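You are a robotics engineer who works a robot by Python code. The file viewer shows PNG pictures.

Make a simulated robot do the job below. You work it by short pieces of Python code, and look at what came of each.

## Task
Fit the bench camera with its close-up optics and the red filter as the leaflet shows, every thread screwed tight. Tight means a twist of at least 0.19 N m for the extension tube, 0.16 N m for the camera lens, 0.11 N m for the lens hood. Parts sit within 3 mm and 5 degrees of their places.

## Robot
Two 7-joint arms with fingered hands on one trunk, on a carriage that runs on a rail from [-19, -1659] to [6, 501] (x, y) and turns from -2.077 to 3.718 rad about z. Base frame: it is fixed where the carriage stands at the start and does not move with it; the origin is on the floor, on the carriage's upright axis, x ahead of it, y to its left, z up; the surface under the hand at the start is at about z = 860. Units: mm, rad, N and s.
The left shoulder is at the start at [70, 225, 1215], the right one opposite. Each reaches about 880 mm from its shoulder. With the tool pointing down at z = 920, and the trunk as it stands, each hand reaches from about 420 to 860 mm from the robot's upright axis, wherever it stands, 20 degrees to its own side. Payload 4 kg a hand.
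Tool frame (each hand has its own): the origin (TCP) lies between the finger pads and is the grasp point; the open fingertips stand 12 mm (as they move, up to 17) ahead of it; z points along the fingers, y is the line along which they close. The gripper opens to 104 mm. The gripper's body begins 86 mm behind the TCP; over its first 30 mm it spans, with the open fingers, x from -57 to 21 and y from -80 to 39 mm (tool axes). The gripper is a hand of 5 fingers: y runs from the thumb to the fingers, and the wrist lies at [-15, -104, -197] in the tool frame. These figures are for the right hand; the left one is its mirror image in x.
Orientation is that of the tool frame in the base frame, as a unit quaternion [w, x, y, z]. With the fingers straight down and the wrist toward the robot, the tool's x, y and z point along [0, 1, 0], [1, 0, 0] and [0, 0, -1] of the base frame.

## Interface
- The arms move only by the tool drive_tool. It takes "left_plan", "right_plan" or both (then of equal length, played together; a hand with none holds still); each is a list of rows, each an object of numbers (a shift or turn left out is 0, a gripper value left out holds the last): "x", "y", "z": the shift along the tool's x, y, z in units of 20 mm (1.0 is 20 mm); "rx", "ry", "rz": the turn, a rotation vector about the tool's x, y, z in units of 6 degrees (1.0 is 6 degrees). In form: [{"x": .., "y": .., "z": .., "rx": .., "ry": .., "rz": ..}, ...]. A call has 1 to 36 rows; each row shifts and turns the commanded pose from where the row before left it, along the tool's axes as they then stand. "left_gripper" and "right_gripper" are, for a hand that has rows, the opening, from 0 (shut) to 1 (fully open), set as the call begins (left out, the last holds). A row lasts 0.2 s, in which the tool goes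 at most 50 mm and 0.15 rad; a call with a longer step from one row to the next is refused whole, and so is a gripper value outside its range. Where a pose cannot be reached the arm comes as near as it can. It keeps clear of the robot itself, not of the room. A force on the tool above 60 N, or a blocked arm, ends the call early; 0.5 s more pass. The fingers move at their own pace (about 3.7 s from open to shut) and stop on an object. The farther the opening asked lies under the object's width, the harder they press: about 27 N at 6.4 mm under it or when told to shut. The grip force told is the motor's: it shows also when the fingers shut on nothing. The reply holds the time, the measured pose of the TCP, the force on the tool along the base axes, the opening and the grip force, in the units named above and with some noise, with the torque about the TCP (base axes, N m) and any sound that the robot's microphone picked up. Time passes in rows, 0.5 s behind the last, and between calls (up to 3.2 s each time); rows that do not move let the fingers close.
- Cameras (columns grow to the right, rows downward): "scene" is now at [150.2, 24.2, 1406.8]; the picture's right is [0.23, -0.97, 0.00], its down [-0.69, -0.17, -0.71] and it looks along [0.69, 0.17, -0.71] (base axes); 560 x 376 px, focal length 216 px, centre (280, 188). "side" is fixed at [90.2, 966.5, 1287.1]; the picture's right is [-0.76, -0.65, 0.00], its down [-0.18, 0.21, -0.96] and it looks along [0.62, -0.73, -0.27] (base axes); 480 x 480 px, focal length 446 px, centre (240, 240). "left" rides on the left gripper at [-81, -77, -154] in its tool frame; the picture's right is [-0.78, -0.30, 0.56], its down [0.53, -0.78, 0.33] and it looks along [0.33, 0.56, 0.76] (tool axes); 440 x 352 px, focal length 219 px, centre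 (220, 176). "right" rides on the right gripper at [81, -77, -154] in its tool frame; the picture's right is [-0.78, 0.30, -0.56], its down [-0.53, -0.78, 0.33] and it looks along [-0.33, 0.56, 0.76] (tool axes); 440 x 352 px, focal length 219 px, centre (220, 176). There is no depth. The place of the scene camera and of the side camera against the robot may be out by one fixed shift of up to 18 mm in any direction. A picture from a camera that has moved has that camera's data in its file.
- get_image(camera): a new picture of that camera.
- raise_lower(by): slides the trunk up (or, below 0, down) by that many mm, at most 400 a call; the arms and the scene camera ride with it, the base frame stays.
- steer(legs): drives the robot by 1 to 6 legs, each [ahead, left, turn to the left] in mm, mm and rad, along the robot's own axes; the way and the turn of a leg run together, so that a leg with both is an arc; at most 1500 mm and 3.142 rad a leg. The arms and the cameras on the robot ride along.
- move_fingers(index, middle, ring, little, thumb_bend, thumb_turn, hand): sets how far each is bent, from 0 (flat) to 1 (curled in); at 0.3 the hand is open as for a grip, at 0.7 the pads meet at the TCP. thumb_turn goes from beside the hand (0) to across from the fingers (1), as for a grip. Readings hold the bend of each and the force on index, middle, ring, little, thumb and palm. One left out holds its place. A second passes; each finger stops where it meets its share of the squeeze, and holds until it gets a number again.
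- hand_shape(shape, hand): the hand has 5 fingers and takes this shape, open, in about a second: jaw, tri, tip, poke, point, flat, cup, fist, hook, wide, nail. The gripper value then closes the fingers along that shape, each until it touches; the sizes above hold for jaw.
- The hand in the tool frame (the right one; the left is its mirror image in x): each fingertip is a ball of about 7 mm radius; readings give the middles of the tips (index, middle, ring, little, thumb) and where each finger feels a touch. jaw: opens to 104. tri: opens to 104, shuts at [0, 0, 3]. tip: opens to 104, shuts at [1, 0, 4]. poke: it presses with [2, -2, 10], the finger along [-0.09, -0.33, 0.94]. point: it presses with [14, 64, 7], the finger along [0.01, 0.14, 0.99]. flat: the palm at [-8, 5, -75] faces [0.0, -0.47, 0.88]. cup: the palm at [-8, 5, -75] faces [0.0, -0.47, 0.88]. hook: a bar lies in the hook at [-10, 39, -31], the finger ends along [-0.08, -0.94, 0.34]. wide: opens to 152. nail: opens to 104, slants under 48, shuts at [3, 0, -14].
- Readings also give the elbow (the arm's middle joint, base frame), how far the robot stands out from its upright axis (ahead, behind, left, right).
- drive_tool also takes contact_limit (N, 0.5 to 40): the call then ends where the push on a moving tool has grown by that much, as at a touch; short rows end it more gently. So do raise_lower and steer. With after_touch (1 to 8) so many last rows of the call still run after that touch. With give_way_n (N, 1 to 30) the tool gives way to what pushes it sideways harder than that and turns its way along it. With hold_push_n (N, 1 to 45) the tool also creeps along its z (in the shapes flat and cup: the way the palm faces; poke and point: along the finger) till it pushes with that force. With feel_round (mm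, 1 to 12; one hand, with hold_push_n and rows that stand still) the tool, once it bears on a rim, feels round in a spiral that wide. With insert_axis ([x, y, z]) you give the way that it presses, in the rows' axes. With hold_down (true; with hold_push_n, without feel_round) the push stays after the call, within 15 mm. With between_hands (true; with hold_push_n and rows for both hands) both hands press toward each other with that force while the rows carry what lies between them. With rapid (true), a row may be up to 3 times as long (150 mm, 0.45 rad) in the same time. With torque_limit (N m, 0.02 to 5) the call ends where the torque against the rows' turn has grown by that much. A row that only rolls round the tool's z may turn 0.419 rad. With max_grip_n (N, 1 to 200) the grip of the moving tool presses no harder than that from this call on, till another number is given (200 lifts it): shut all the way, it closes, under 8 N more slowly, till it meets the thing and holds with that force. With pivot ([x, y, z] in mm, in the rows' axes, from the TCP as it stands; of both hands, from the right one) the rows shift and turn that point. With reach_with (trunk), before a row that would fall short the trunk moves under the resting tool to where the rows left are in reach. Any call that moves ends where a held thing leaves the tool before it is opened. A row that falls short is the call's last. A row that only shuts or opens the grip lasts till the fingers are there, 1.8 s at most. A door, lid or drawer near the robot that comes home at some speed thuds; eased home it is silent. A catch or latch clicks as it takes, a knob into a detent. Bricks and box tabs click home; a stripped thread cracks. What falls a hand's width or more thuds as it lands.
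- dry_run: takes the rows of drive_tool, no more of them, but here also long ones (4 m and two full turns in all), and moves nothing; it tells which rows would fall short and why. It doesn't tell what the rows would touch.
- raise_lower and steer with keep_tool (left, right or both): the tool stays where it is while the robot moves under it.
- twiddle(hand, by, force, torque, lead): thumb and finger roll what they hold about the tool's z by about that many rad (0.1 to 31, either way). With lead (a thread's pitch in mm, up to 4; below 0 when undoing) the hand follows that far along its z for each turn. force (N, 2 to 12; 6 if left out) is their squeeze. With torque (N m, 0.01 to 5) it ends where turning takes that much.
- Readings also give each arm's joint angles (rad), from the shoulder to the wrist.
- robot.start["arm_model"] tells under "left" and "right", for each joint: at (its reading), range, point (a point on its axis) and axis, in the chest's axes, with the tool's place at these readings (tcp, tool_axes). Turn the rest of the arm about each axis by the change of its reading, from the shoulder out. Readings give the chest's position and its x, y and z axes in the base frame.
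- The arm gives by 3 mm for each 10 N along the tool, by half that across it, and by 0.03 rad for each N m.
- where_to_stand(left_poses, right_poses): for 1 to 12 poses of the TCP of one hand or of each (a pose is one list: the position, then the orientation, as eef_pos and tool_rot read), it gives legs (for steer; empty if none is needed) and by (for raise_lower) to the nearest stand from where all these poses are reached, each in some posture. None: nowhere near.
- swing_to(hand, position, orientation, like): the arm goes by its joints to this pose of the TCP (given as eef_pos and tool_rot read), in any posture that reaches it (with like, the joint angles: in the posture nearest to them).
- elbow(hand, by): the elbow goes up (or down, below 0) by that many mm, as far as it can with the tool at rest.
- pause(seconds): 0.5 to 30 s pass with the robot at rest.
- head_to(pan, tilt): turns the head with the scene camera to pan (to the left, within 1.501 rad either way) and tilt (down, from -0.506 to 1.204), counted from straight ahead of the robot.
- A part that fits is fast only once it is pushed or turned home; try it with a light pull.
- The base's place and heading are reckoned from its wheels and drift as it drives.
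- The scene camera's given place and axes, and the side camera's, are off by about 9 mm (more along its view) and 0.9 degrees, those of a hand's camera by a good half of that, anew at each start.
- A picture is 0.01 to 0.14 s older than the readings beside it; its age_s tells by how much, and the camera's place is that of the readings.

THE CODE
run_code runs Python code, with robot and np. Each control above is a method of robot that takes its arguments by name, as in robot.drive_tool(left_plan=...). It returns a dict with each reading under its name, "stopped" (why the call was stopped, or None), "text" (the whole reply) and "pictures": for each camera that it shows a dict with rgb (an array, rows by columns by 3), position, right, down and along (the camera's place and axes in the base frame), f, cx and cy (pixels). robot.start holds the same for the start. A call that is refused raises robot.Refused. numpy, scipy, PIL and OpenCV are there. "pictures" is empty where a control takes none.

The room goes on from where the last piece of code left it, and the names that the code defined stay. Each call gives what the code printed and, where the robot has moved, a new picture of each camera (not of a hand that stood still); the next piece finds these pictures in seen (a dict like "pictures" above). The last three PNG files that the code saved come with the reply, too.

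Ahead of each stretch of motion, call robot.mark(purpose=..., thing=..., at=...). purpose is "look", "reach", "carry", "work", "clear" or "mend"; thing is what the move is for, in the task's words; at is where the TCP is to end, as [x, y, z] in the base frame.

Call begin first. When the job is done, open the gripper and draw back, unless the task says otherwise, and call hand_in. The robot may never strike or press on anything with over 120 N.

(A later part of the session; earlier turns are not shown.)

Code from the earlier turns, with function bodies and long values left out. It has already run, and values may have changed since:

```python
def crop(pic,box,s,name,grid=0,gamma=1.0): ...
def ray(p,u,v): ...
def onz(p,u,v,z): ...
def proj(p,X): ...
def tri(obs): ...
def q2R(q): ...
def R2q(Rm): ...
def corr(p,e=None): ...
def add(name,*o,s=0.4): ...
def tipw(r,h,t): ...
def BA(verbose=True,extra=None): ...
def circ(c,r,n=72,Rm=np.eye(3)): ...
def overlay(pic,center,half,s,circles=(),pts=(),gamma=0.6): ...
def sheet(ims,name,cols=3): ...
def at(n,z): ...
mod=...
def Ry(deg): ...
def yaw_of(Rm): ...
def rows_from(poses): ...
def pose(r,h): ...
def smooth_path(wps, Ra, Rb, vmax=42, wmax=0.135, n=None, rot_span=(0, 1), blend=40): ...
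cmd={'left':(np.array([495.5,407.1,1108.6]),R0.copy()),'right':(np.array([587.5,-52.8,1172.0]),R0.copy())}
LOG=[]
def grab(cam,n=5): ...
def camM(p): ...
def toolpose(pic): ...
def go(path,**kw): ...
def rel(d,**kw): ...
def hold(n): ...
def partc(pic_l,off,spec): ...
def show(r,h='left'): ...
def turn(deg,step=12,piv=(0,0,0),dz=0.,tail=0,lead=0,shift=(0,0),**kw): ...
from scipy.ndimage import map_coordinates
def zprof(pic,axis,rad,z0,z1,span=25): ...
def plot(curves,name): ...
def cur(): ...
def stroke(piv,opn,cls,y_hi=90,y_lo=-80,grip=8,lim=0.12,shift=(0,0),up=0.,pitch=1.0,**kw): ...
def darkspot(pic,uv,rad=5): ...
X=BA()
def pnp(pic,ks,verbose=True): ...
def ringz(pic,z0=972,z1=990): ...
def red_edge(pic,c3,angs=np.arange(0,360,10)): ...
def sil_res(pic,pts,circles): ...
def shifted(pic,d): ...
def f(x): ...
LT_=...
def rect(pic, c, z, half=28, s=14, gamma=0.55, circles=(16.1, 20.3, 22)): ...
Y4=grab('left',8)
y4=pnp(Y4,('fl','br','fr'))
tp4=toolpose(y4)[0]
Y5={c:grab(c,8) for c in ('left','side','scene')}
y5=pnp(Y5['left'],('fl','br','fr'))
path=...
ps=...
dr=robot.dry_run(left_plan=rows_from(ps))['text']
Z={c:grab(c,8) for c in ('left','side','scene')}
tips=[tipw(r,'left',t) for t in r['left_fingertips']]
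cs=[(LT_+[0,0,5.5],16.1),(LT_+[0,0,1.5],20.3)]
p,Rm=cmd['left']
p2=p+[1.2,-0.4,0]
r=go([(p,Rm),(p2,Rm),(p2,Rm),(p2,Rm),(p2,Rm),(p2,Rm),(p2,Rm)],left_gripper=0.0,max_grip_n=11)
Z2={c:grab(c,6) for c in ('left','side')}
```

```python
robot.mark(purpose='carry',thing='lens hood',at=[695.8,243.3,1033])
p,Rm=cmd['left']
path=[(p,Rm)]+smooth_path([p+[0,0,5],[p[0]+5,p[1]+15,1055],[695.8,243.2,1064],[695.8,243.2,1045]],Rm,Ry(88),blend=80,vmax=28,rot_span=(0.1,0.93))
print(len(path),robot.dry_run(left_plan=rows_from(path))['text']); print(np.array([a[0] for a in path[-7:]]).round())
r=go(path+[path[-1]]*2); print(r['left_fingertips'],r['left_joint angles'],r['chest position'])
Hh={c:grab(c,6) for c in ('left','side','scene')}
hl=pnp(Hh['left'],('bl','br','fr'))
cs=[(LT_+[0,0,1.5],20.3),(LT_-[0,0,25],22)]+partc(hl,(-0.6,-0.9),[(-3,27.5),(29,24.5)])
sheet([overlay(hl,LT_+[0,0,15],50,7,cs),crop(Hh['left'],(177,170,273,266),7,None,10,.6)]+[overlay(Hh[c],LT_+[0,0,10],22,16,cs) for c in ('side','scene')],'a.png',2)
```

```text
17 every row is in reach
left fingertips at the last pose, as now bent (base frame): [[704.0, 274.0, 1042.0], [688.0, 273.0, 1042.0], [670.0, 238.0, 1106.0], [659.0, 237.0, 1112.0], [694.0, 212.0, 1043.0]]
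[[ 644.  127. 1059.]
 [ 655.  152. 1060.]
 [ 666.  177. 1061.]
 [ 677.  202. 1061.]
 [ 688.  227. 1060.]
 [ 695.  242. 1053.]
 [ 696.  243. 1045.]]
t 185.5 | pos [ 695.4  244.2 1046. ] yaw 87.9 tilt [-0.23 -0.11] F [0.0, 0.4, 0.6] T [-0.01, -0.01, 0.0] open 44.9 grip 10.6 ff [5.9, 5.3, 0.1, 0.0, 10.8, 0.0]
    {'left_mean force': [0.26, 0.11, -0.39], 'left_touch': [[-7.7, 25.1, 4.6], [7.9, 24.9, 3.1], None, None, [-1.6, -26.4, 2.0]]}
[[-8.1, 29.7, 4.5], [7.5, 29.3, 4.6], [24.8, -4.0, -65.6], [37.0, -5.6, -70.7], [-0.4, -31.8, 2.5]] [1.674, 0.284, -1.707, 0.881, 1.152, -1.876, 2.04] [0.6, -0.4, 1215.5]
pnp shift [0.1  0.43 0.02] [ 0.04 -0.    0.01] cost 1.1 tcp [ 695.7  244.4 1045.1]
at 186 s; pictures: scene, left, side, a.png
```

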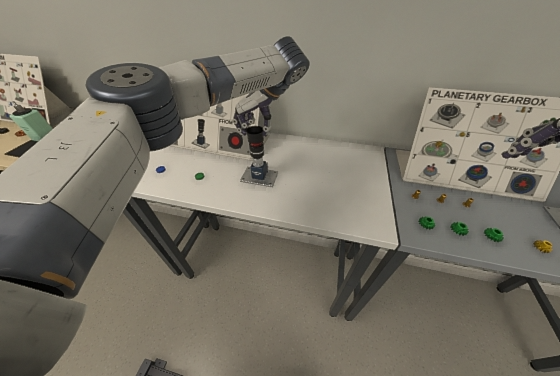

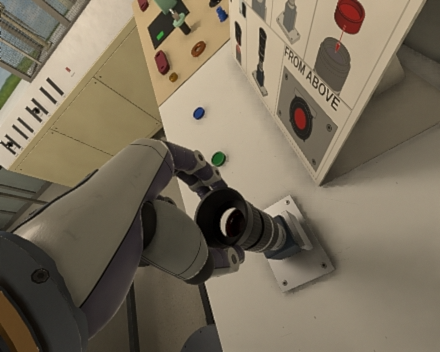

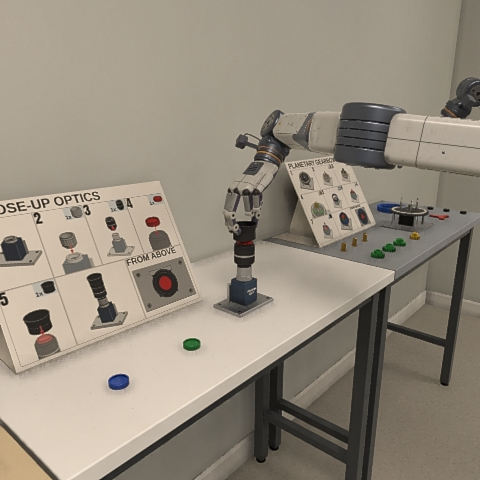

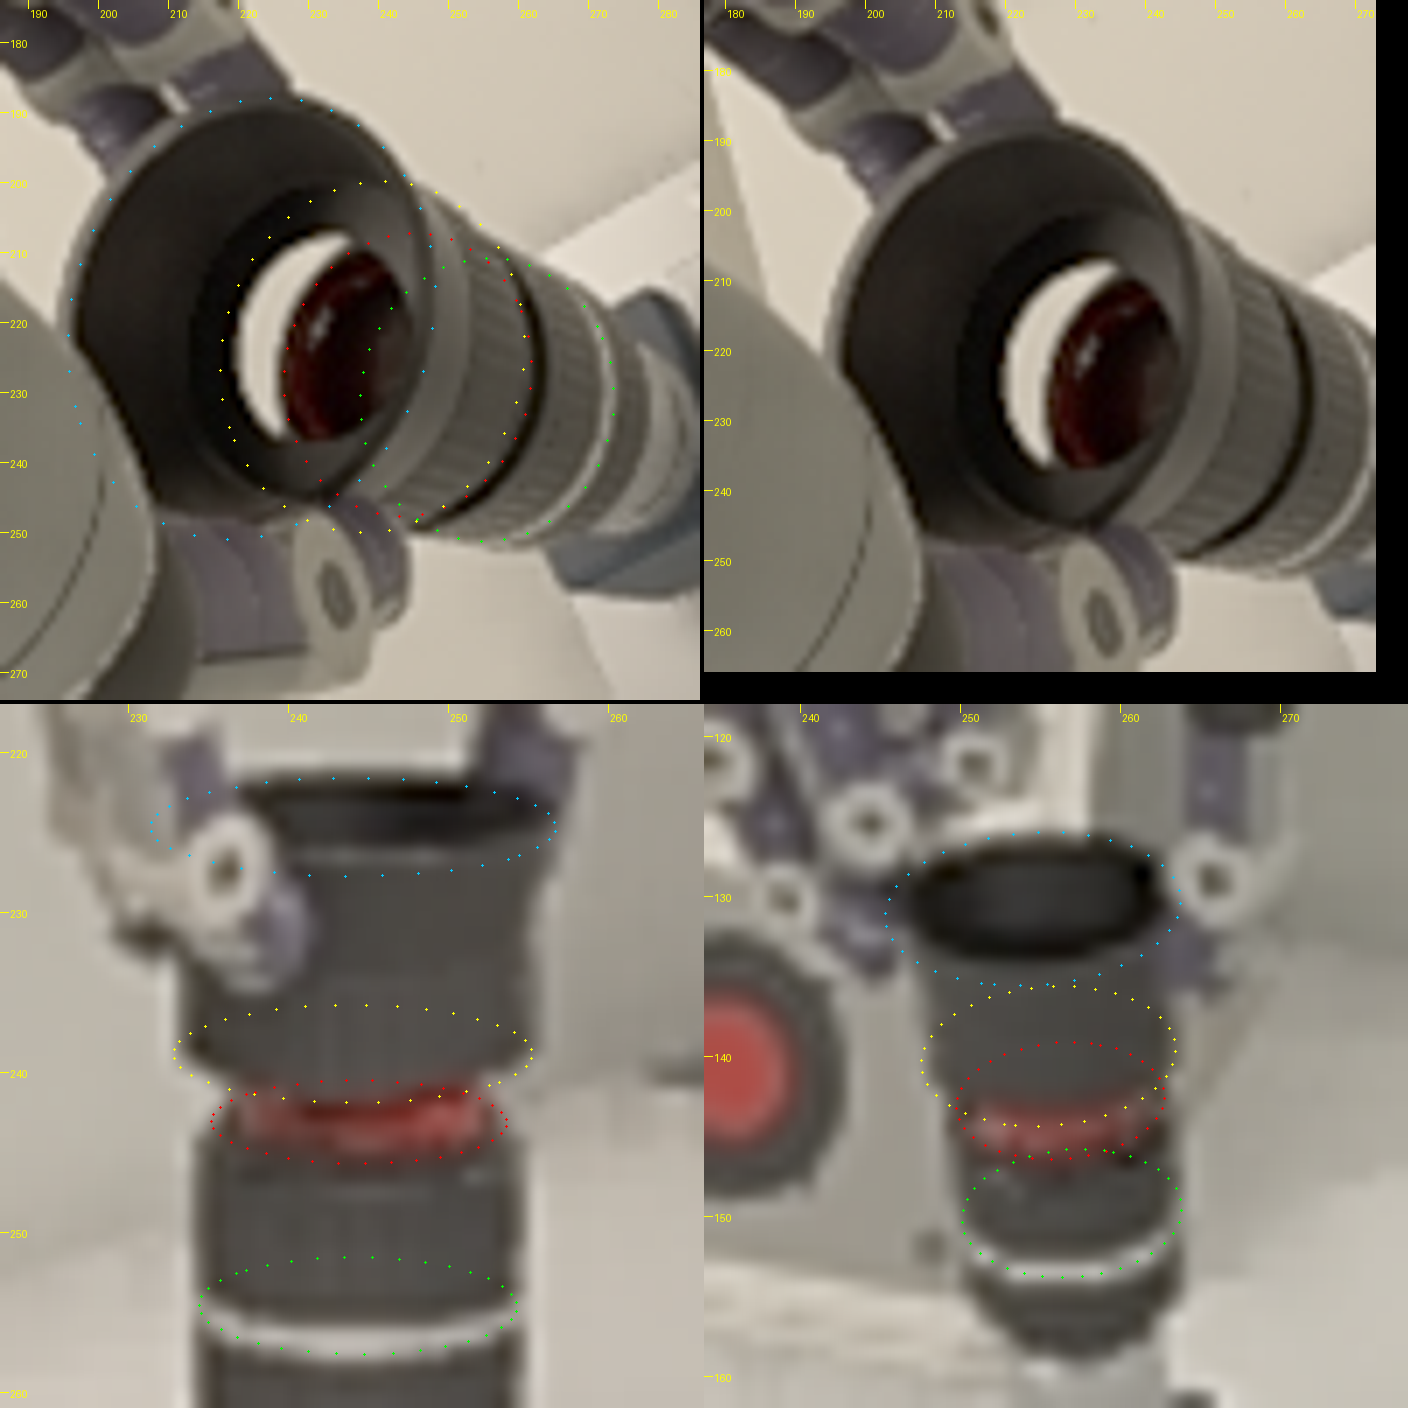

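```python
def sil(pic,axis,z0,z1,rad,win=3.5):
    p=corr(pic); v=np.array(axis[:2])-p['position'][:2]; Dd=np.linalg.norm(v); v/=Dd; t=np.array([v[1],-v[0]]); g=pic['rgb'].mean(2); out=[]
    re=rad*Dd/np.sqrt(Dd*Dd-rad*rad)
    for sg in (-1,1):
        s=sg*np.arange(re-win,re+win,0.05); pr=[]
        for z in np.linspace(z0,z1,9):
            uv=proj(p,np.stack([axis[0]+s*t[0],axis[1]+s*t[1],0*s+z],1)); pr.append(map_coordinates(g,[uv[:,1]-.5,uv[:,0]-.5],order=3))
        dg=np.gradient(np.mean(pr,0)); w=np.clip(dg-0.5*dg.max(),0,None); out.append((s*w).sum()/w.sum())
    return 't',t.round(2),np.round(out,2),'mid %.2f'%np.mean(out)
for nm,pic in (('side',Hh['side']),('scene',Hh['scene']),('left',hl)):
    print(nm,'hood',sil(pic,X['mount'],1017.5,1022,24.3,5 if nm!='left' else 3)); print(nm,'lens',sil(pic,X['mount'],985,996,22,5 if nm!='left' else 3))
sheet([rect(hl,X['mount'],1016.1,half=42,s=8,circles=(24.5,)),rect(hl,X['mount'],1048.1,half=42,s=8,circles=(27.5,))],'a.png',2)
```

```text
side hood ('t', array([-0.77, -0.63]), array([-24.89,  24.57]), 'mid -0.16')
side lens ('t', array([-0.77, -0.63]), array([-22.81,  23.12]), 'mid 0.16')
scene hood ('t', array([ 0.36, -0.93]), array([-24.22,  23.77]), 'mid -0.22')
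scene lens ('t', array([ 0.36, -0.93]), array([-22.84,  22.55]), 'mid -0.15')
left hood ('t', array([0.69, 0.72]), array([-22.41,  26.14]), 'mid 1.87')
left lens ('t', array([0.69, 0.72]), array([-22.88,  23.61]), 'mid 0.36')
at 186 s; pictures: a.png
```

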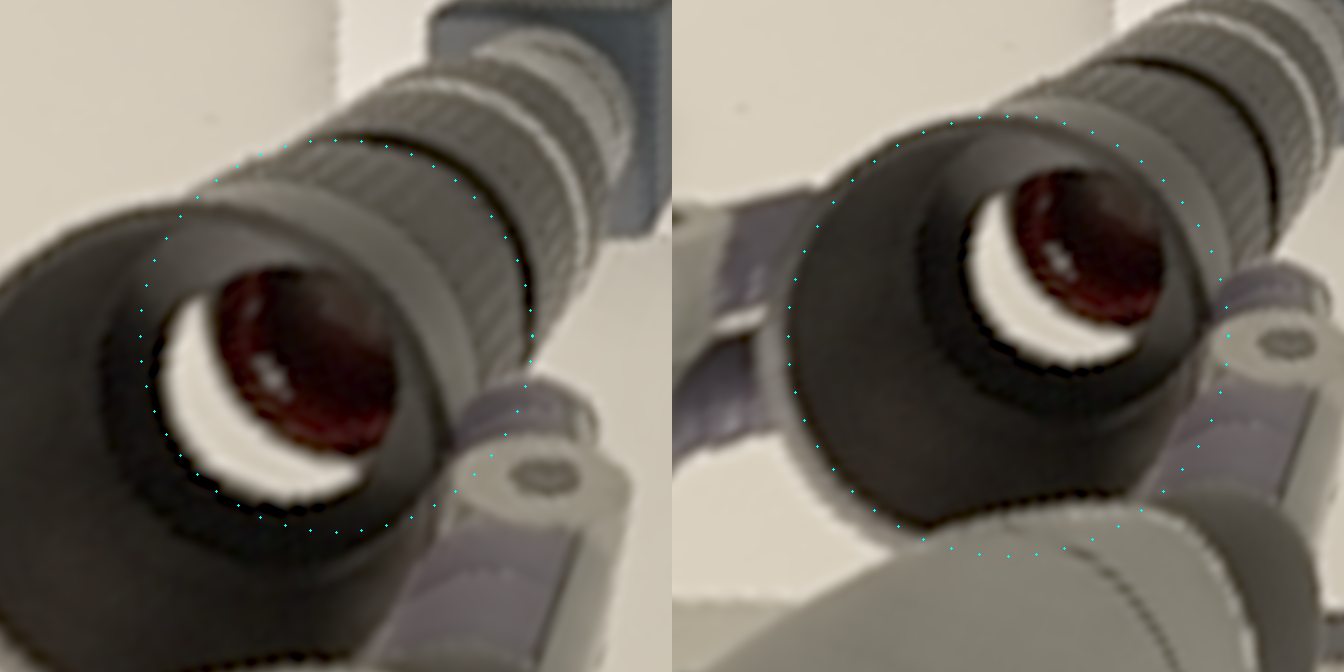

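```python
p,Rm=cmd['left']; d=np.array([-0.1,-0.6,0])
path=[(p,Rm)]+[(p+d*a+[0,0,-z],Rm) for a,z in[(0.4,2),(0.8,5),(1,7.5)]+[(1,9+0.8*i) for i in range(13)]]
r=go(path,contact_limit=3); print(r['left_fingertips'])
H2={c:grab(c,6) for c in ('left','side','scene')}
h2=pnp(H2['left'],('bl','br','fr'))
for nm,pic in (('side',H2['side']),('scene',H2['scene'])):
    print(nm,'hood',sil(pic,X['mount'],1008,1014,24.3,5)); print(nm,'lens',sil(pic,X['mount'],982,990,22,5))
cs=[(LT_+[0,0,1.5],20.3),(LT_-[0,0,25],22)]+partc(h2,(-0.6,-1.5),[(-3,27.5),(29,24.5)])
sheet([overlay(h2,LT_+[0,0,15],50,7,cs),crop(H2['left'],(177,170,273,266),7,None,10,.6)]+[overlay(H2[c],LT_+[0,0,10],22,16,cs) for c in ('side','scene')],'a.png',2)
```

```text
t 188.0 | pos [ 694.6  244.2 1035.1] yaw 87.9 tilt [-0.23 -0.11] F [1.0, 1.0, 1.0] T [0.05, -0.05, -0.02] open 44.9 grip 11.0 ff [5.8, 5.5, 0.0, 0.0, 11.1, 0.0]
   STOP stopped in row 10 (left hand): the force on the tool changed by as much as was asked; the commanded pose now lies on the row's line, as far along as the tool got
    {'left_touch': [[-8.3, 24.3, 3.6], [7.1, 24.9, 2.3], None, None, [-2.0, -27.4, 2.1]]}
[[-8.1, 29.7, 4.5], [7.5, 29.3, 4.6], [24.8, -4.0, -65.6], [37.0, -5.6, -70.7], [-0.4, -31.8, 2.5]]
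pnp shift [ 0.7  -0.36  0.2 ] [ 0.02 -0.03  0.04] cost 1.3 tcp [ 695.   244.2 1035.2]
side hood ('t', array([-0.77, -0.63]), array([-24.63,  24.78]), 'mid 0.08')
side lens ('t', array([-0.77, -0.63]), array([-22.78,  22.99]), 'mid 0.11')
scene hood ('t', array([ 0.36, -0.93]), array([-25.  ,  24.03]), 'mid -0.48')
scene lens ('t', array([ 0.36, -0.93]), array([-22.61,  22.51]), 'mid -0.05')
at 188 s; pictures: scene, left, side, a.png
```

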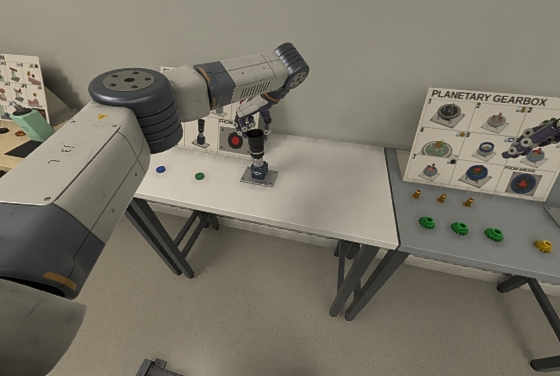

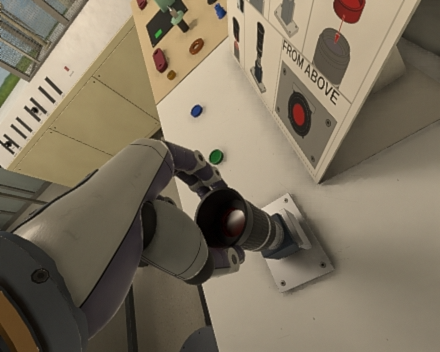

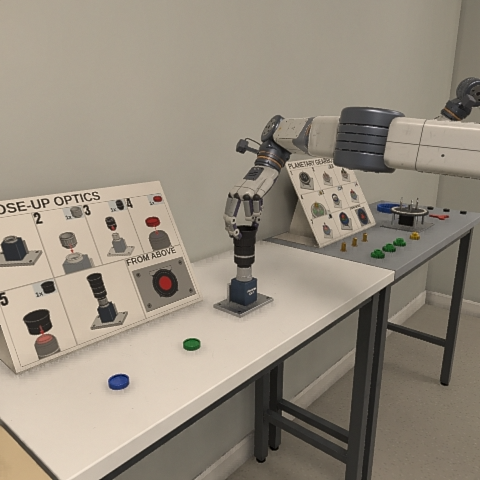

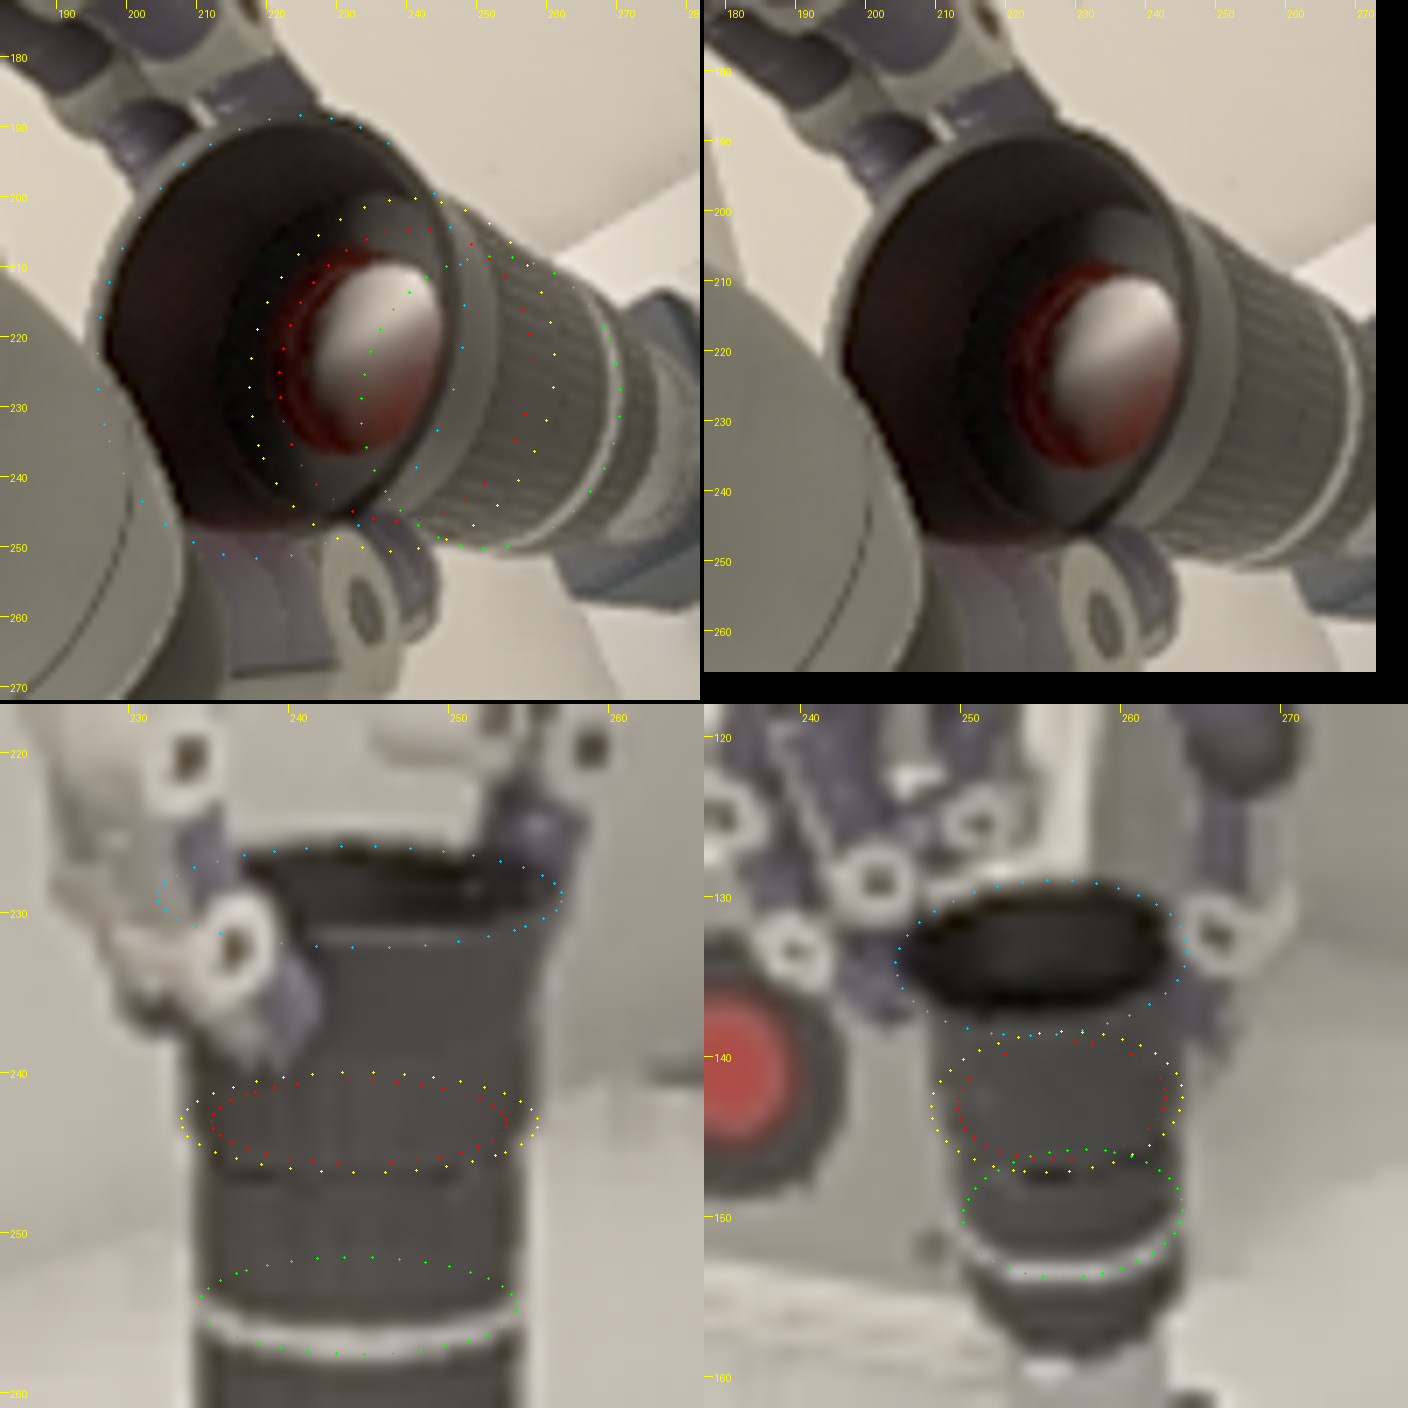

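```python
robot.mark(purpose='work',thing='lens hood',at=[696.2,242,1032])
piv=(-0.7,-1.4,0)
def hoodz(pic):
    # height of the hood's far top edge against the wall, in the side picture
    zs,v=zprof(pic,X['mount'],-27.5,1028,1046,8); dg=np.gradient(v); w=np.clip(dg-0.5*dg.max(),0,None); return round(float((zs*w).sum()/w.sum()),2)
print(hoodz(H2['side']))
r=turn(168,11,piv,lead=3,tail=2,hold_push_n=3.5,torque_limit=0.11)
U=[{c:grab(c) for c in ('left','side','scene')}]
ql=pnp(U[0]['left'],('fl','bl','fr')); print(hoodz(U[0]['side']))
sheet([overlay(ql,LT_+[0,0,15],50,7,cs),crop(ql,(177,170,273,266),7,None,10,.6)]+[overlay(U[0][c],LT_+[0,0,10],22,16,cs) for c in ('side','scene')],'a.png',2)
```

```text
1039.67
t 192.7 | pos [ 696.7  242.  1033.4] yaw -79.9 tilt [ 0.12 -0.1 ] F [-0.3, 1.8, 3.6] T [0.02, 0.01, 0.01] open 44.9 grip 11.1 ff [5.5, 4.7, 0.1, 0.1, 11.4, 0.0]
    {'left_mean force': [-0.21, 1.59, 4.35], 'left_touch': [[-6.9, 25.2, 2.8], [6.8, 24.6, 3.8], None, None, [-0.2, -27.0, 2.4]]}
pnp shift [-0.29 -0.62  0.19] [-0.01  0.01 -0.07] cost 0.4 tcp [ 696.2  240.7 1033.5]
1039.0
at 193 s; pictures: scene, left, side, a.png
```

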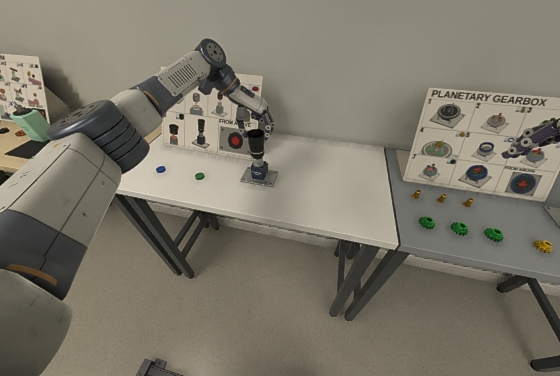

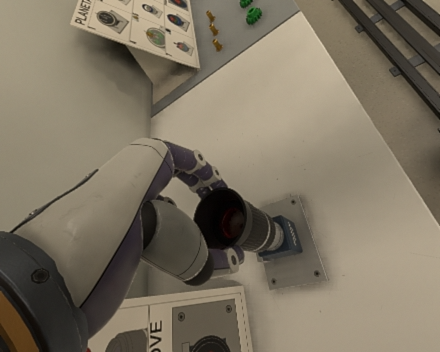

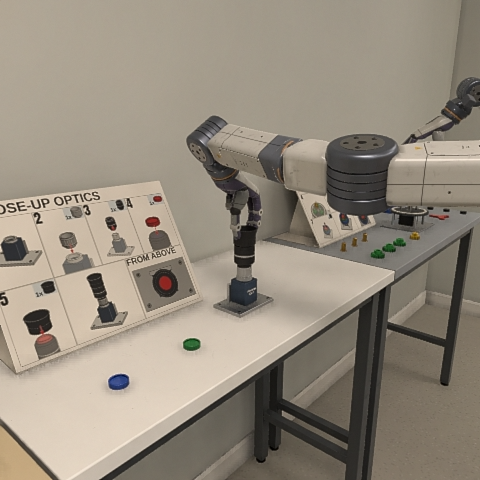

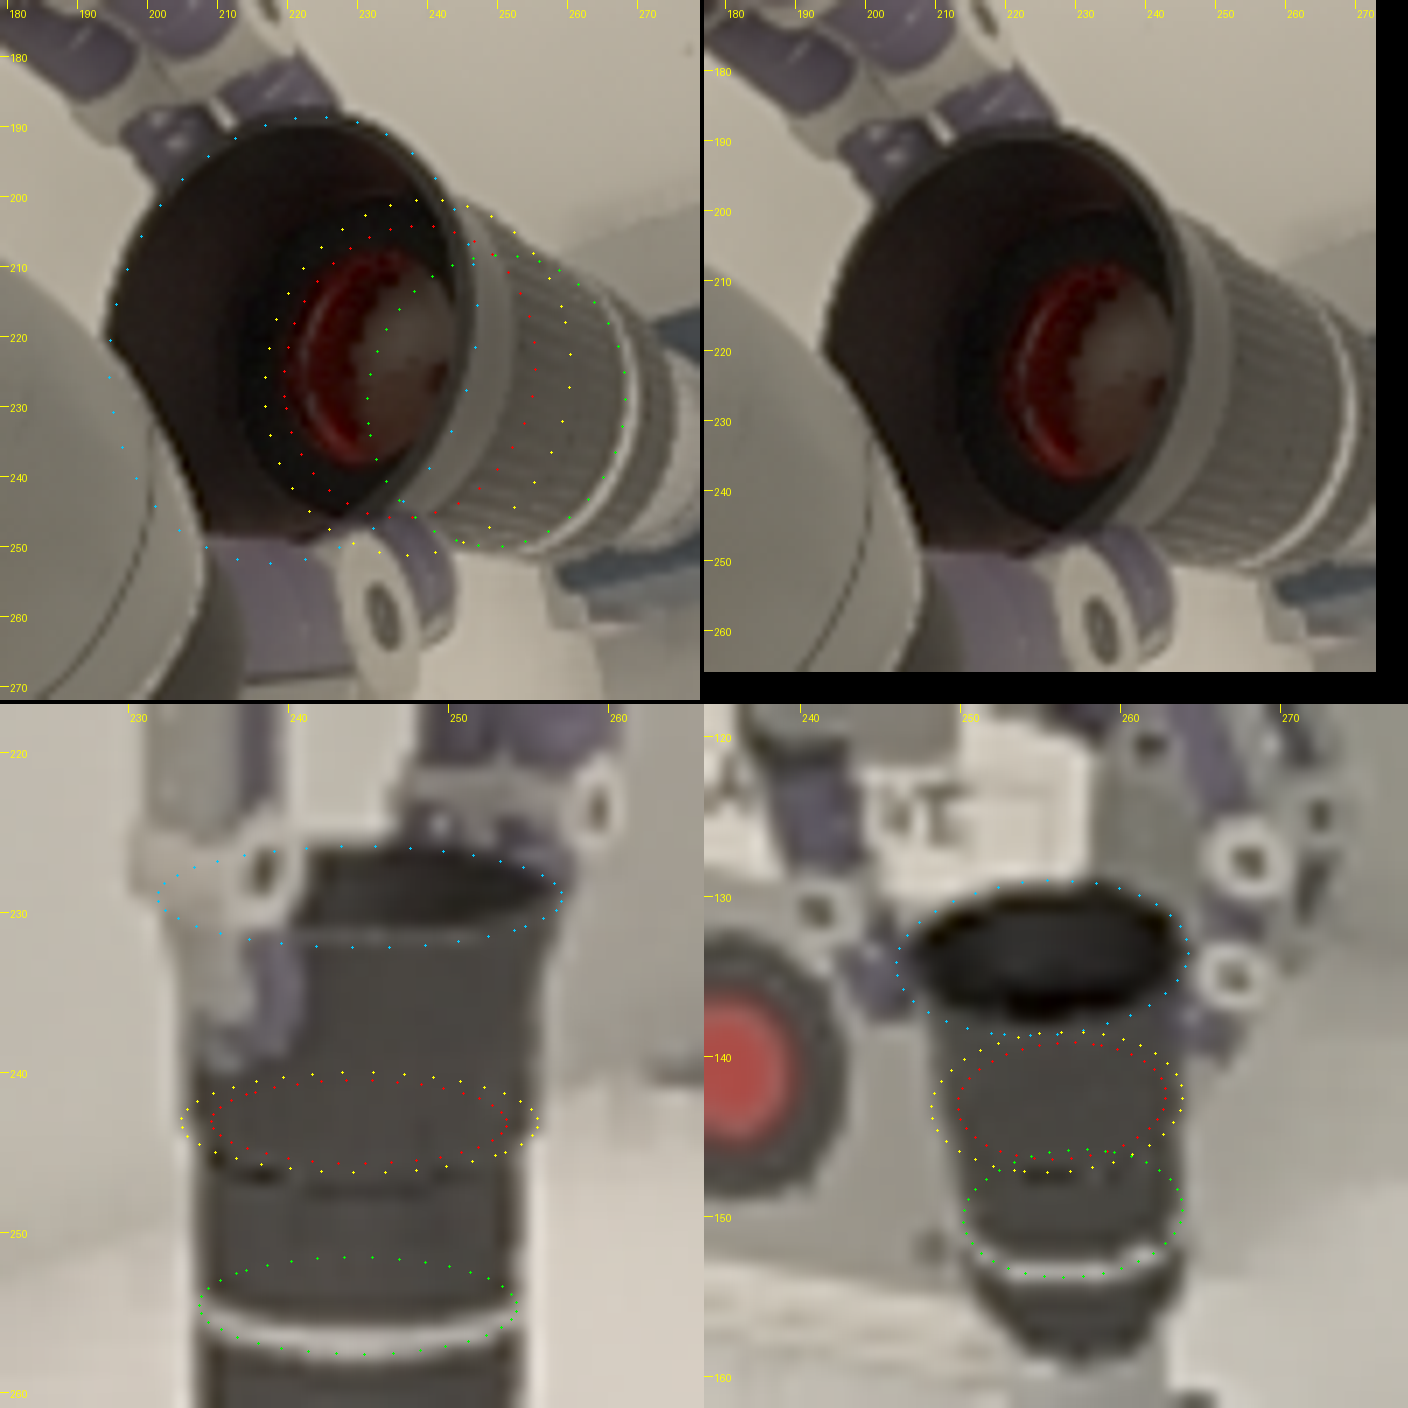

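```python
r=stroke(piv,0.59,0.34,y_hi=88,y_lo=-80,grip=6,shift=(0,0.1),up=3.5,pitch=0,hold_push_n=2,lim=0.10)
U.append({c:grab(c) for c in ('left','side')}); print(hoodz(U[-1]['side']))
if not r['stopped']:
    mf=np.array(r['left_mean force'])
    r=stroke(piv,0.59,0.34,y_hi=88,y_lo=-80,grip=5.5,shift=np.clip((mf[:2]-[0,1])*0.12,-.4,.4),up=1.5,pitch=0.8,lim=0.10)
    U.append({c:grab(c) for c in ('left','side')}); print(hoodz(U[-1]['side']))
sheet([overlay(u['side'],LT_+[0,0,10],25,10,[]) for u in U],'b.png',3)
```

```text
t 196.7 | pos [ 694.2  243.8 1036.5] yaw 88.1 tilt [0.   0.23] F [0.5, 0.6, -0.2] T [0.01, 0.0, -0.02] open 60.8 grip 0.1 ff [0.0, 0.1, 0.0, 0.1, 0.1, 0.0]
t 201.5 | pos [ 696.   241.8 1033. ] yaw -80.1 tilt [0.11 0.01] F [1.0, 3.6, 3.0] T [0.04, -0.01, 0.03] open 47.8 grip 5.7 ff [1.7, 1.6, 0.0, 0.0, 6.4, 0.0]
    {'left_mean force': [0.31, 3.46, 2.66], 'left_touch': [[-6.1, 24.5, 3.5], [5.8, 25.5, 2.3], None, None, [0.8, -28.2, 2.2]]}
1038.12
t 205.6 | pos [ 695.1  243.9 1036.3] yaw 88.2 tilt [0.12 0.11] F [0.6, 0.9, 0.3] T [-0.02, 0.02, 0.04] open 61.3 grip 0.1 ff [0.0, 0.0, 0.0, 0.0, 0.1, 0.0]
t 209.5 | pos [ 695.4  242.6 1034.5] yaw -80.2 tilt [ 0.04 -0.46] F [2.2, 2.5, 0.0] T [0.03, -0.01, 0.0] open 46.1 grip 6.0 ff [1.6, 2.2, 0.1, 0.0, 5.5, 0.1]
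    {'left_mean force': [0.69, 2.99, 0.06], 'left_touch': [[-7.0, 24.6, 1.8], [7.1, 24.6, 3.5], None, None, [1.0, -27.4, 2.0]]}
1037.87
at 209 s; pictures: scene, side, b.png
```

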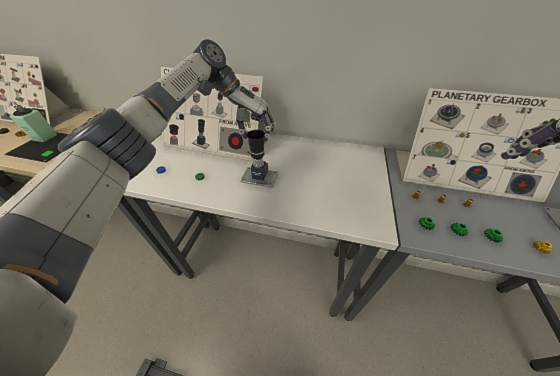

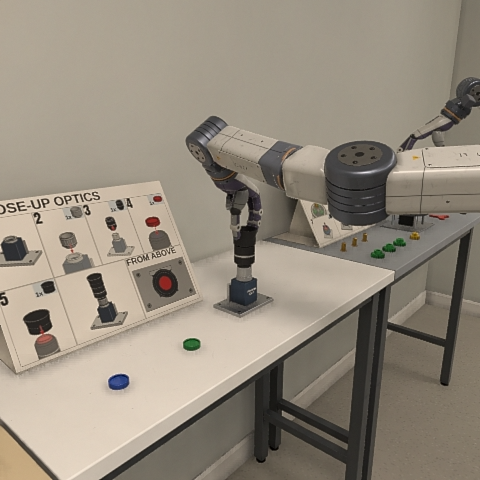

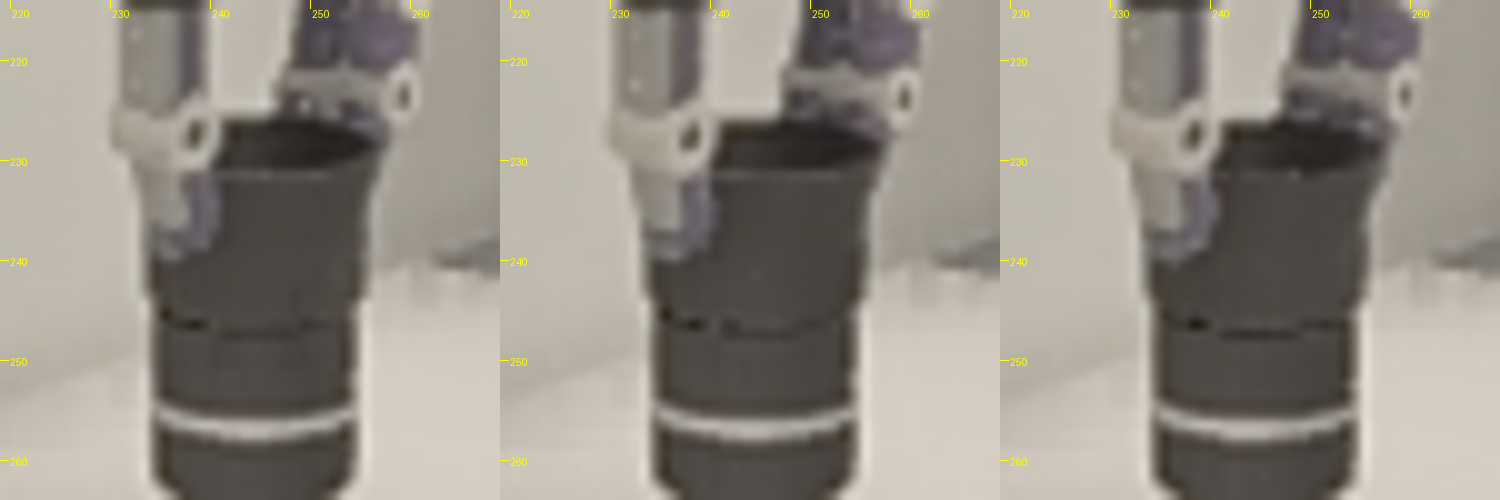

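```python
for i in range(6):
    mf=np.array(r['left_mean force'])
    r=stroke(piv,0.59,0.34,y_hi=88,y_lo=-80,grip=6.5,shift=np.clip((mf[:2]-[0.4,1.8])*0.12,-.3,.3),up=0,pitch=0.9,lim=0.095)
    U.append({c:grab(c,3) for c in ('side',)}); print(hoodz(U[-1]['side']))
    if r['stopped'] or r['left_torque'][2]>0.075: break
sheet([overlay(u['side'],LT_+[0,0,10],25,10,[]) for u in U[-3:]],'b.png',3)
```

```text
t 212.9 | pos [ 694.   243.5 1034.2] yaw 88.3 tilt [-0.11  0.  ] F [0.2, 0.4, 0.1] T [0.02, 0.02, 0.0] open 63.5 grip 0.0 ff [0.0, 0.0, 0.0, 0.0, 0.0, 0.0]
t 217.0 | pos [ 697.1  240.4 1032.9] yaw -80.0 tilt [-0.1  -0.12] F [3.3, 2.8, -0.4] T [-0.01, 0.0, -0.05] open 45.9 grip 6.3 ff [2.8, 2.3, 0.1, 0.0, 7.3, 0.0]
    {'left_mean force': [2.57, 2.93, 0.18], 'left_touch': [[-8.1, 22.4, 2.8], [8.3, 22.3, 3.1], None, None, [0.0, -28.0, 2.0]]}
1037.69
t 220.2 | pos [ 694.5  243.9 1035.1] yaw 88.2 tilt [ 0.23 -0.  ] F [-0.7, -0.9, 0.5] T [-0.03, 0.01, -0.01] open 61.6 grip 0.0 ff [0.1, 0.1, 0.0, 0.1, 0.1, 0.0]
t 224.0 | pos [ 696.9  241.1 1034. ] yaw -80.4 tilt [ 0.02 -0.23] F [1.8, 2.0, -0.2] T [0.06, 0.0, 0.02] open 46.4 grip 6.8 ff [2.3, 2.5, 0.0, 0.0, 6.6, 0.0]
    {'left_mean force': [1.04, 3.14, 0.03], 'left_touch': [[-7.9, 24.6, 2.9], [7.0, 25.2, 3.2], None, None, [1.1, -26.6, 1.3]]}
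1037.54
t 227.5 | pos [ 694.7  244.3 1035.8] yaw 88.3 tilt [0. 0.] F [0.1, 0.2, 0.8] T [-0.01, 0.02, -0.01] open 62.2 grip 0.0 ff [0.1, 0.0, 0.0, 0.0, 0.0, 0.0]
t 231.3 | pos [ 695.2  242.  1033.9] yaw -80.1 tilt [ 0.04 -0.46] F [2.8, 2.7, -0.1] T [-0.05, 0.01, 0.05] open 45.8 grip 6.6 ff [2.6, 2.8, 0.0, 0.0, 7.1, 0.1]
    {'left_mean force': [1.38, 3.42, 0.32], 'left_touch': [[-7.2, 24.4, 2.7], [7.6, 23.7, 2.8], None, None, [1.0, -28.5, 2.4]]}
1037.53
t 234.8 | pos [ 694.9  243.1 1034.5] yaw 88.4 tilt [ 0.11 -0.  ] F [0.5, 0.2, 0.7] T [0.02, 0.0, -0.03] open 63.0 grip 0.0 ff [0.0, 0.0, 0.1, 0.0, 0.0, 0.1]
t 238.6 | pos [ 697.   241.5 1033.8] yaw -80.4 tilt [ 0.35 -0.09] F [3.0, 2.3, 0.2] T [0.05, 0.0, 0.04] open 46.8 grip 6.5 ff [2.3, 3.1, 0.0, 0.1, 7.2, 0.0]
    {'left_mean force': [1.63, 3.43, 0.44], 'left_touch': [[-7.9, 25.1, 3.2], [7.1, 23.6, 2.6], None, None, [-1.1, -28.5, 2.5]]}
1037.21
t 242.1 | pos [ 692.9  244.2 1035. ] yaw 87.9 tilt [ 0.23 -0.  ] F [-0.2, -0.2, -0.3] T [0.03, -0.01, 0.0] open 62.0 grip 0.0 ff [0.0, 0.1, 0.0, 0.1, 0.0, 0.0]
t 244.8 | pos [ 696.7  242.4 1034.3] yaw 10.9 tilt [-0.09  0.07] F [-0.8, 0.1, 0.9] T [0.0, -0.02, -0.06] open 45.9 grip 6.4 ff [3.1, 3.0, 0.0, 0.0, 6.2, 0.0]
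   STOP stopped in row 9 (left hand): the torque grew by the amount asked; the commanded pose is now the measured one
    {'left_touch': [[-7.9, 25.3, 2.4], [7.0, 25.2, 2.1], None, None, [2.4, -27.5, 1.8]]}
1036.7
at 245 s; pictures: scene, left, side, b.png
```

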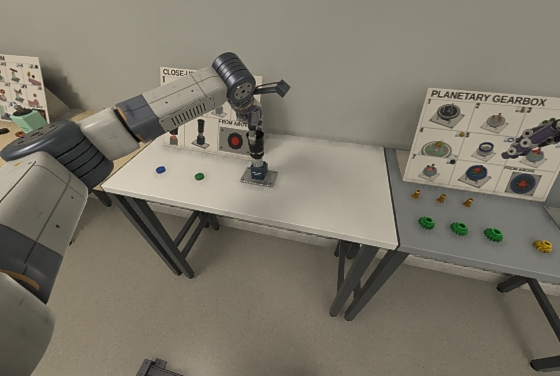

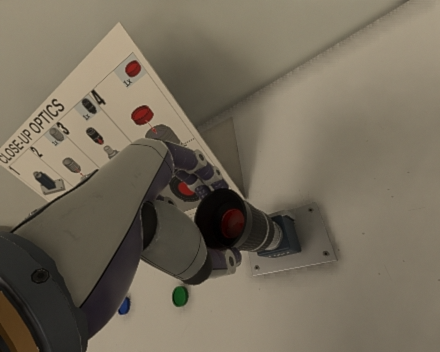

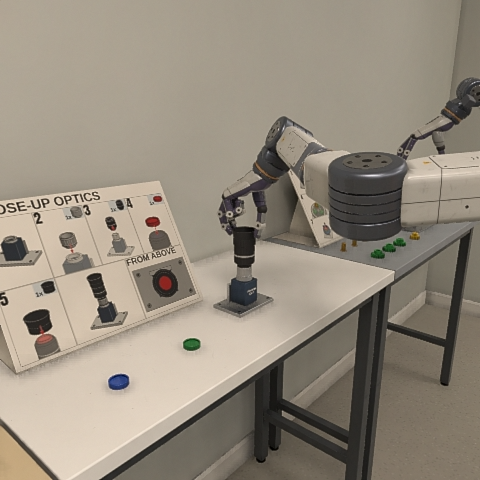

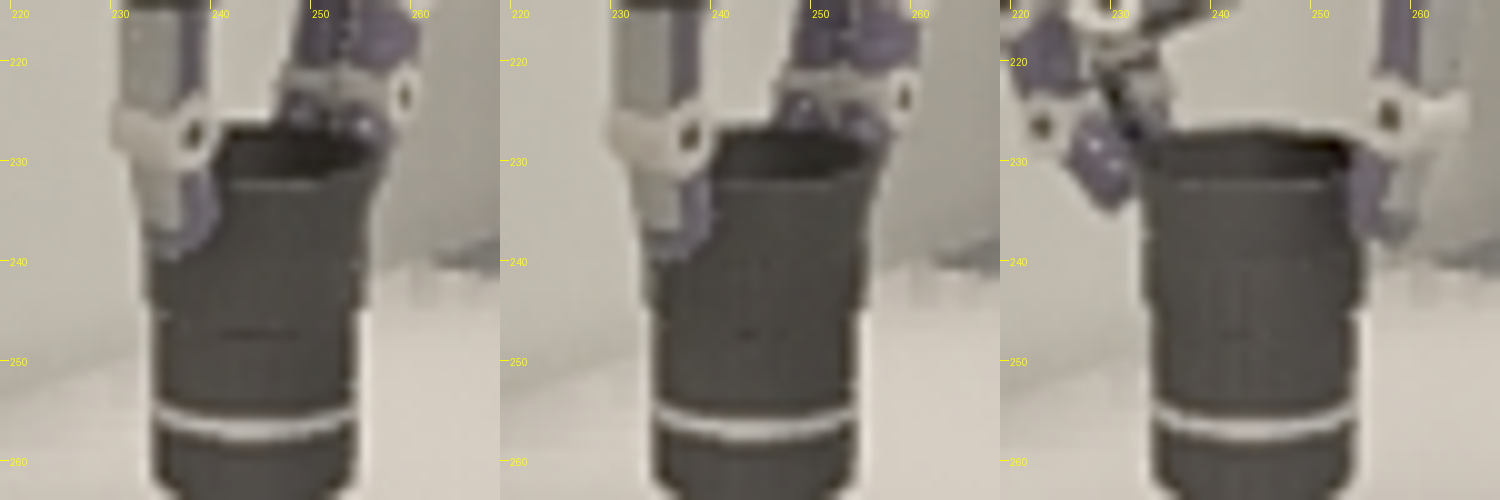

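```python
r=turn(36,1.2,piv,lead=3,tail=2,left_gripper=0.0,max_grip_n=13,torque_limit=0.18); print(r['text'][-300:])
```

```text
t 247.9 | pos [ 697.6  244.9 1032.6] yaw 1.0 tilt [-0.33  0.32] F [0.0, -0.4, 1.0] T [-0.01, 0.01, 0.23] open 45.4 grip 13.0 ff [7.3, 6.9, 0.1, 0.1, 13.7, 0.1]
   STOP stopped in row 13 (left hand): the torque grew by the amount asked; the commanded pose is now the measured one
    {'left_touch': [[-7.1, 25.0, 3.5], [7.1, 23.8, 3.3], None, None, [-2.4, -27.2, 2.0]]}
, -0.001]
stands out: [760.0, 228.0, 722.0, 1880.0]
chest position: [0.2, -0.6, 1217.1]
chest axes: [[1.0, 0.0, 0.0], [0.0, 1.0, 0.0001], [0.0, -0.0001, 1.0]]
head pan, tilt: [0.237, 0.785]
stopped in row 13 (left hand): the torque grew by the amount asked; the commanded pose is now the measured one
at 248 s; pictures: scene, left, side
```

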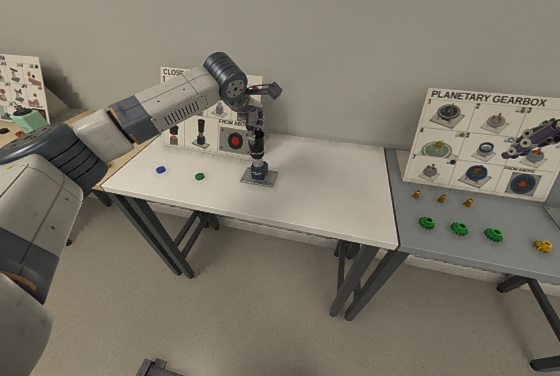

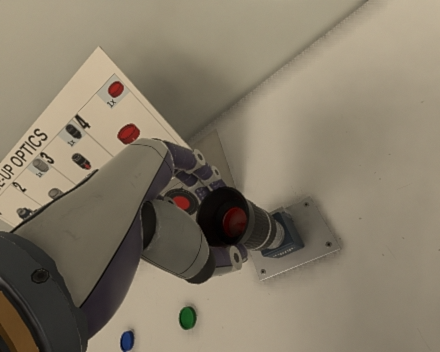

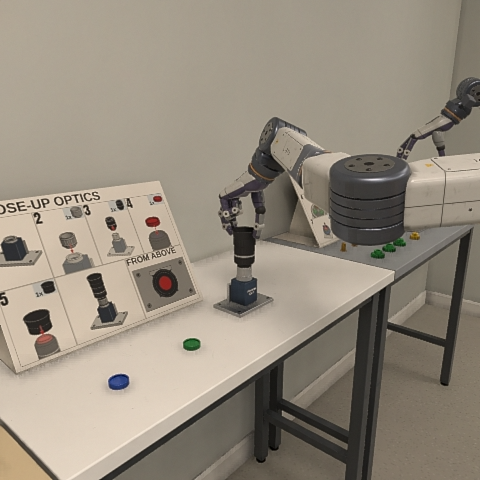

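```python
robot.mark(purpose='clear',thing='lens hood',at=[570,300,1090])
cmd['left']=pose(LOG[-1],'left')
r=go(hold(1),left_gripper=0.68)
Fin0=grab('left')
p,Rm=pose(r,'left')
path=smooth_path([p,[p[0],p[1],1090],[570,300,1090]],Rm,Ry(0),blend=28,vmax=28,rot_span=(0.2,1))
print(robot.dry_run(left_plan=rows_from(path))['text']); print(np.array([a[0] for a in path]).round())
r=go(path,left_gripper=1.0)
Fin={c:grab(c,8) for c in ('left','side','scene')}
for z0,z1,rad in ((1006,1012,24.5),(985,996,22.5),(936,946,16)):
    print(z0,sil(Fin['side'],X['mount'],z0,z1,rad,5),sil(Fin['scene'],X['mount'],z0,z1,rad,5))
print(hoodz(Fin['side']),ringz(Fin['side']))
sheet([crop(Fin['side'],(195,220,295,320),7,None,0,.6),crop(Fin['side'],(70,265,140,335),10,None,0,.7),crop(Fin0,(180,165,320,305),5,None,0,.6),crop(Fin['scene'],(150,100,290,240),5,None,0,.7)],'a.png',2)
```

```text
t 249.5 | pos [ 697.7  244.8 1033. ] yaw 0.8 tilt [-0.16  0.32] F [0.1, -0.4, 0.4] T [-0.05, -0.01, 0.02] open 73.1 grip 0.1 ff [0.0, 0.0, 0.0, 0.1, 0.0, 0.0]
    {'left_mean force': [-0.13, 0.0, -0.14]}
every row is in reach
left fingertips at the last pose, as now bent (base frame): [[611.0, 291.0, 1086.0], [611.0, 308.0, 1086.0], [562.0, 325.0, 1146.0], [561.0, 337.0, 1152.0], [525.0, 300.0, 1088.0]]
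[[ 698.  245. 1033.]
 [ 698.  245. 1041.]
 [ 698.  245. 1060.]
 [ 690.  248. 1084.]
 [ 667.  258. 1090.]
 [ 643.  268. 1090.]
 [ 619.  279. 1090.]
 [ 594.  289. 1090.]
 [ 577.  297. 1090.]
 [ 570.  300. 1090.]]
t 251.8 | pos [ 569.3  299.7 1090.9] yaw -0.1 tilt [-0.08 -0.24] F [0.5, 0.7, -0.6] T [0.0, 0.0, 0.0] open 97.9 grip 0.1 ff [0.0, 0.0, 0.1, 0.1, 0.0, 0.0]
1006 ('t', array([-0.77, -0.63]), array([-24.5 ,  24.77]), 'mid 0.13') ('t', array([ 0.36, -0.93]), array([-24.64,  23.73]), 'mid -0.45')
985 ('t', array([-0.77, -0.63]), array([-22.79,  23.09]), 'mid 0.15') ('t', array([ 0.36, -0.93]), array([-22.72,  22.54]), 'mid -0.09')
936 ('t', array([-0.77, -0.63]), array([-16.37,  17.05]), 'mid 0.34') ('t', array([ 0.36, -0.93]), array([-16.43,  16.26]), 'mid -0.08')
1036.68 978.99
at 252 s; pictures: scene, left, side, a.png
```

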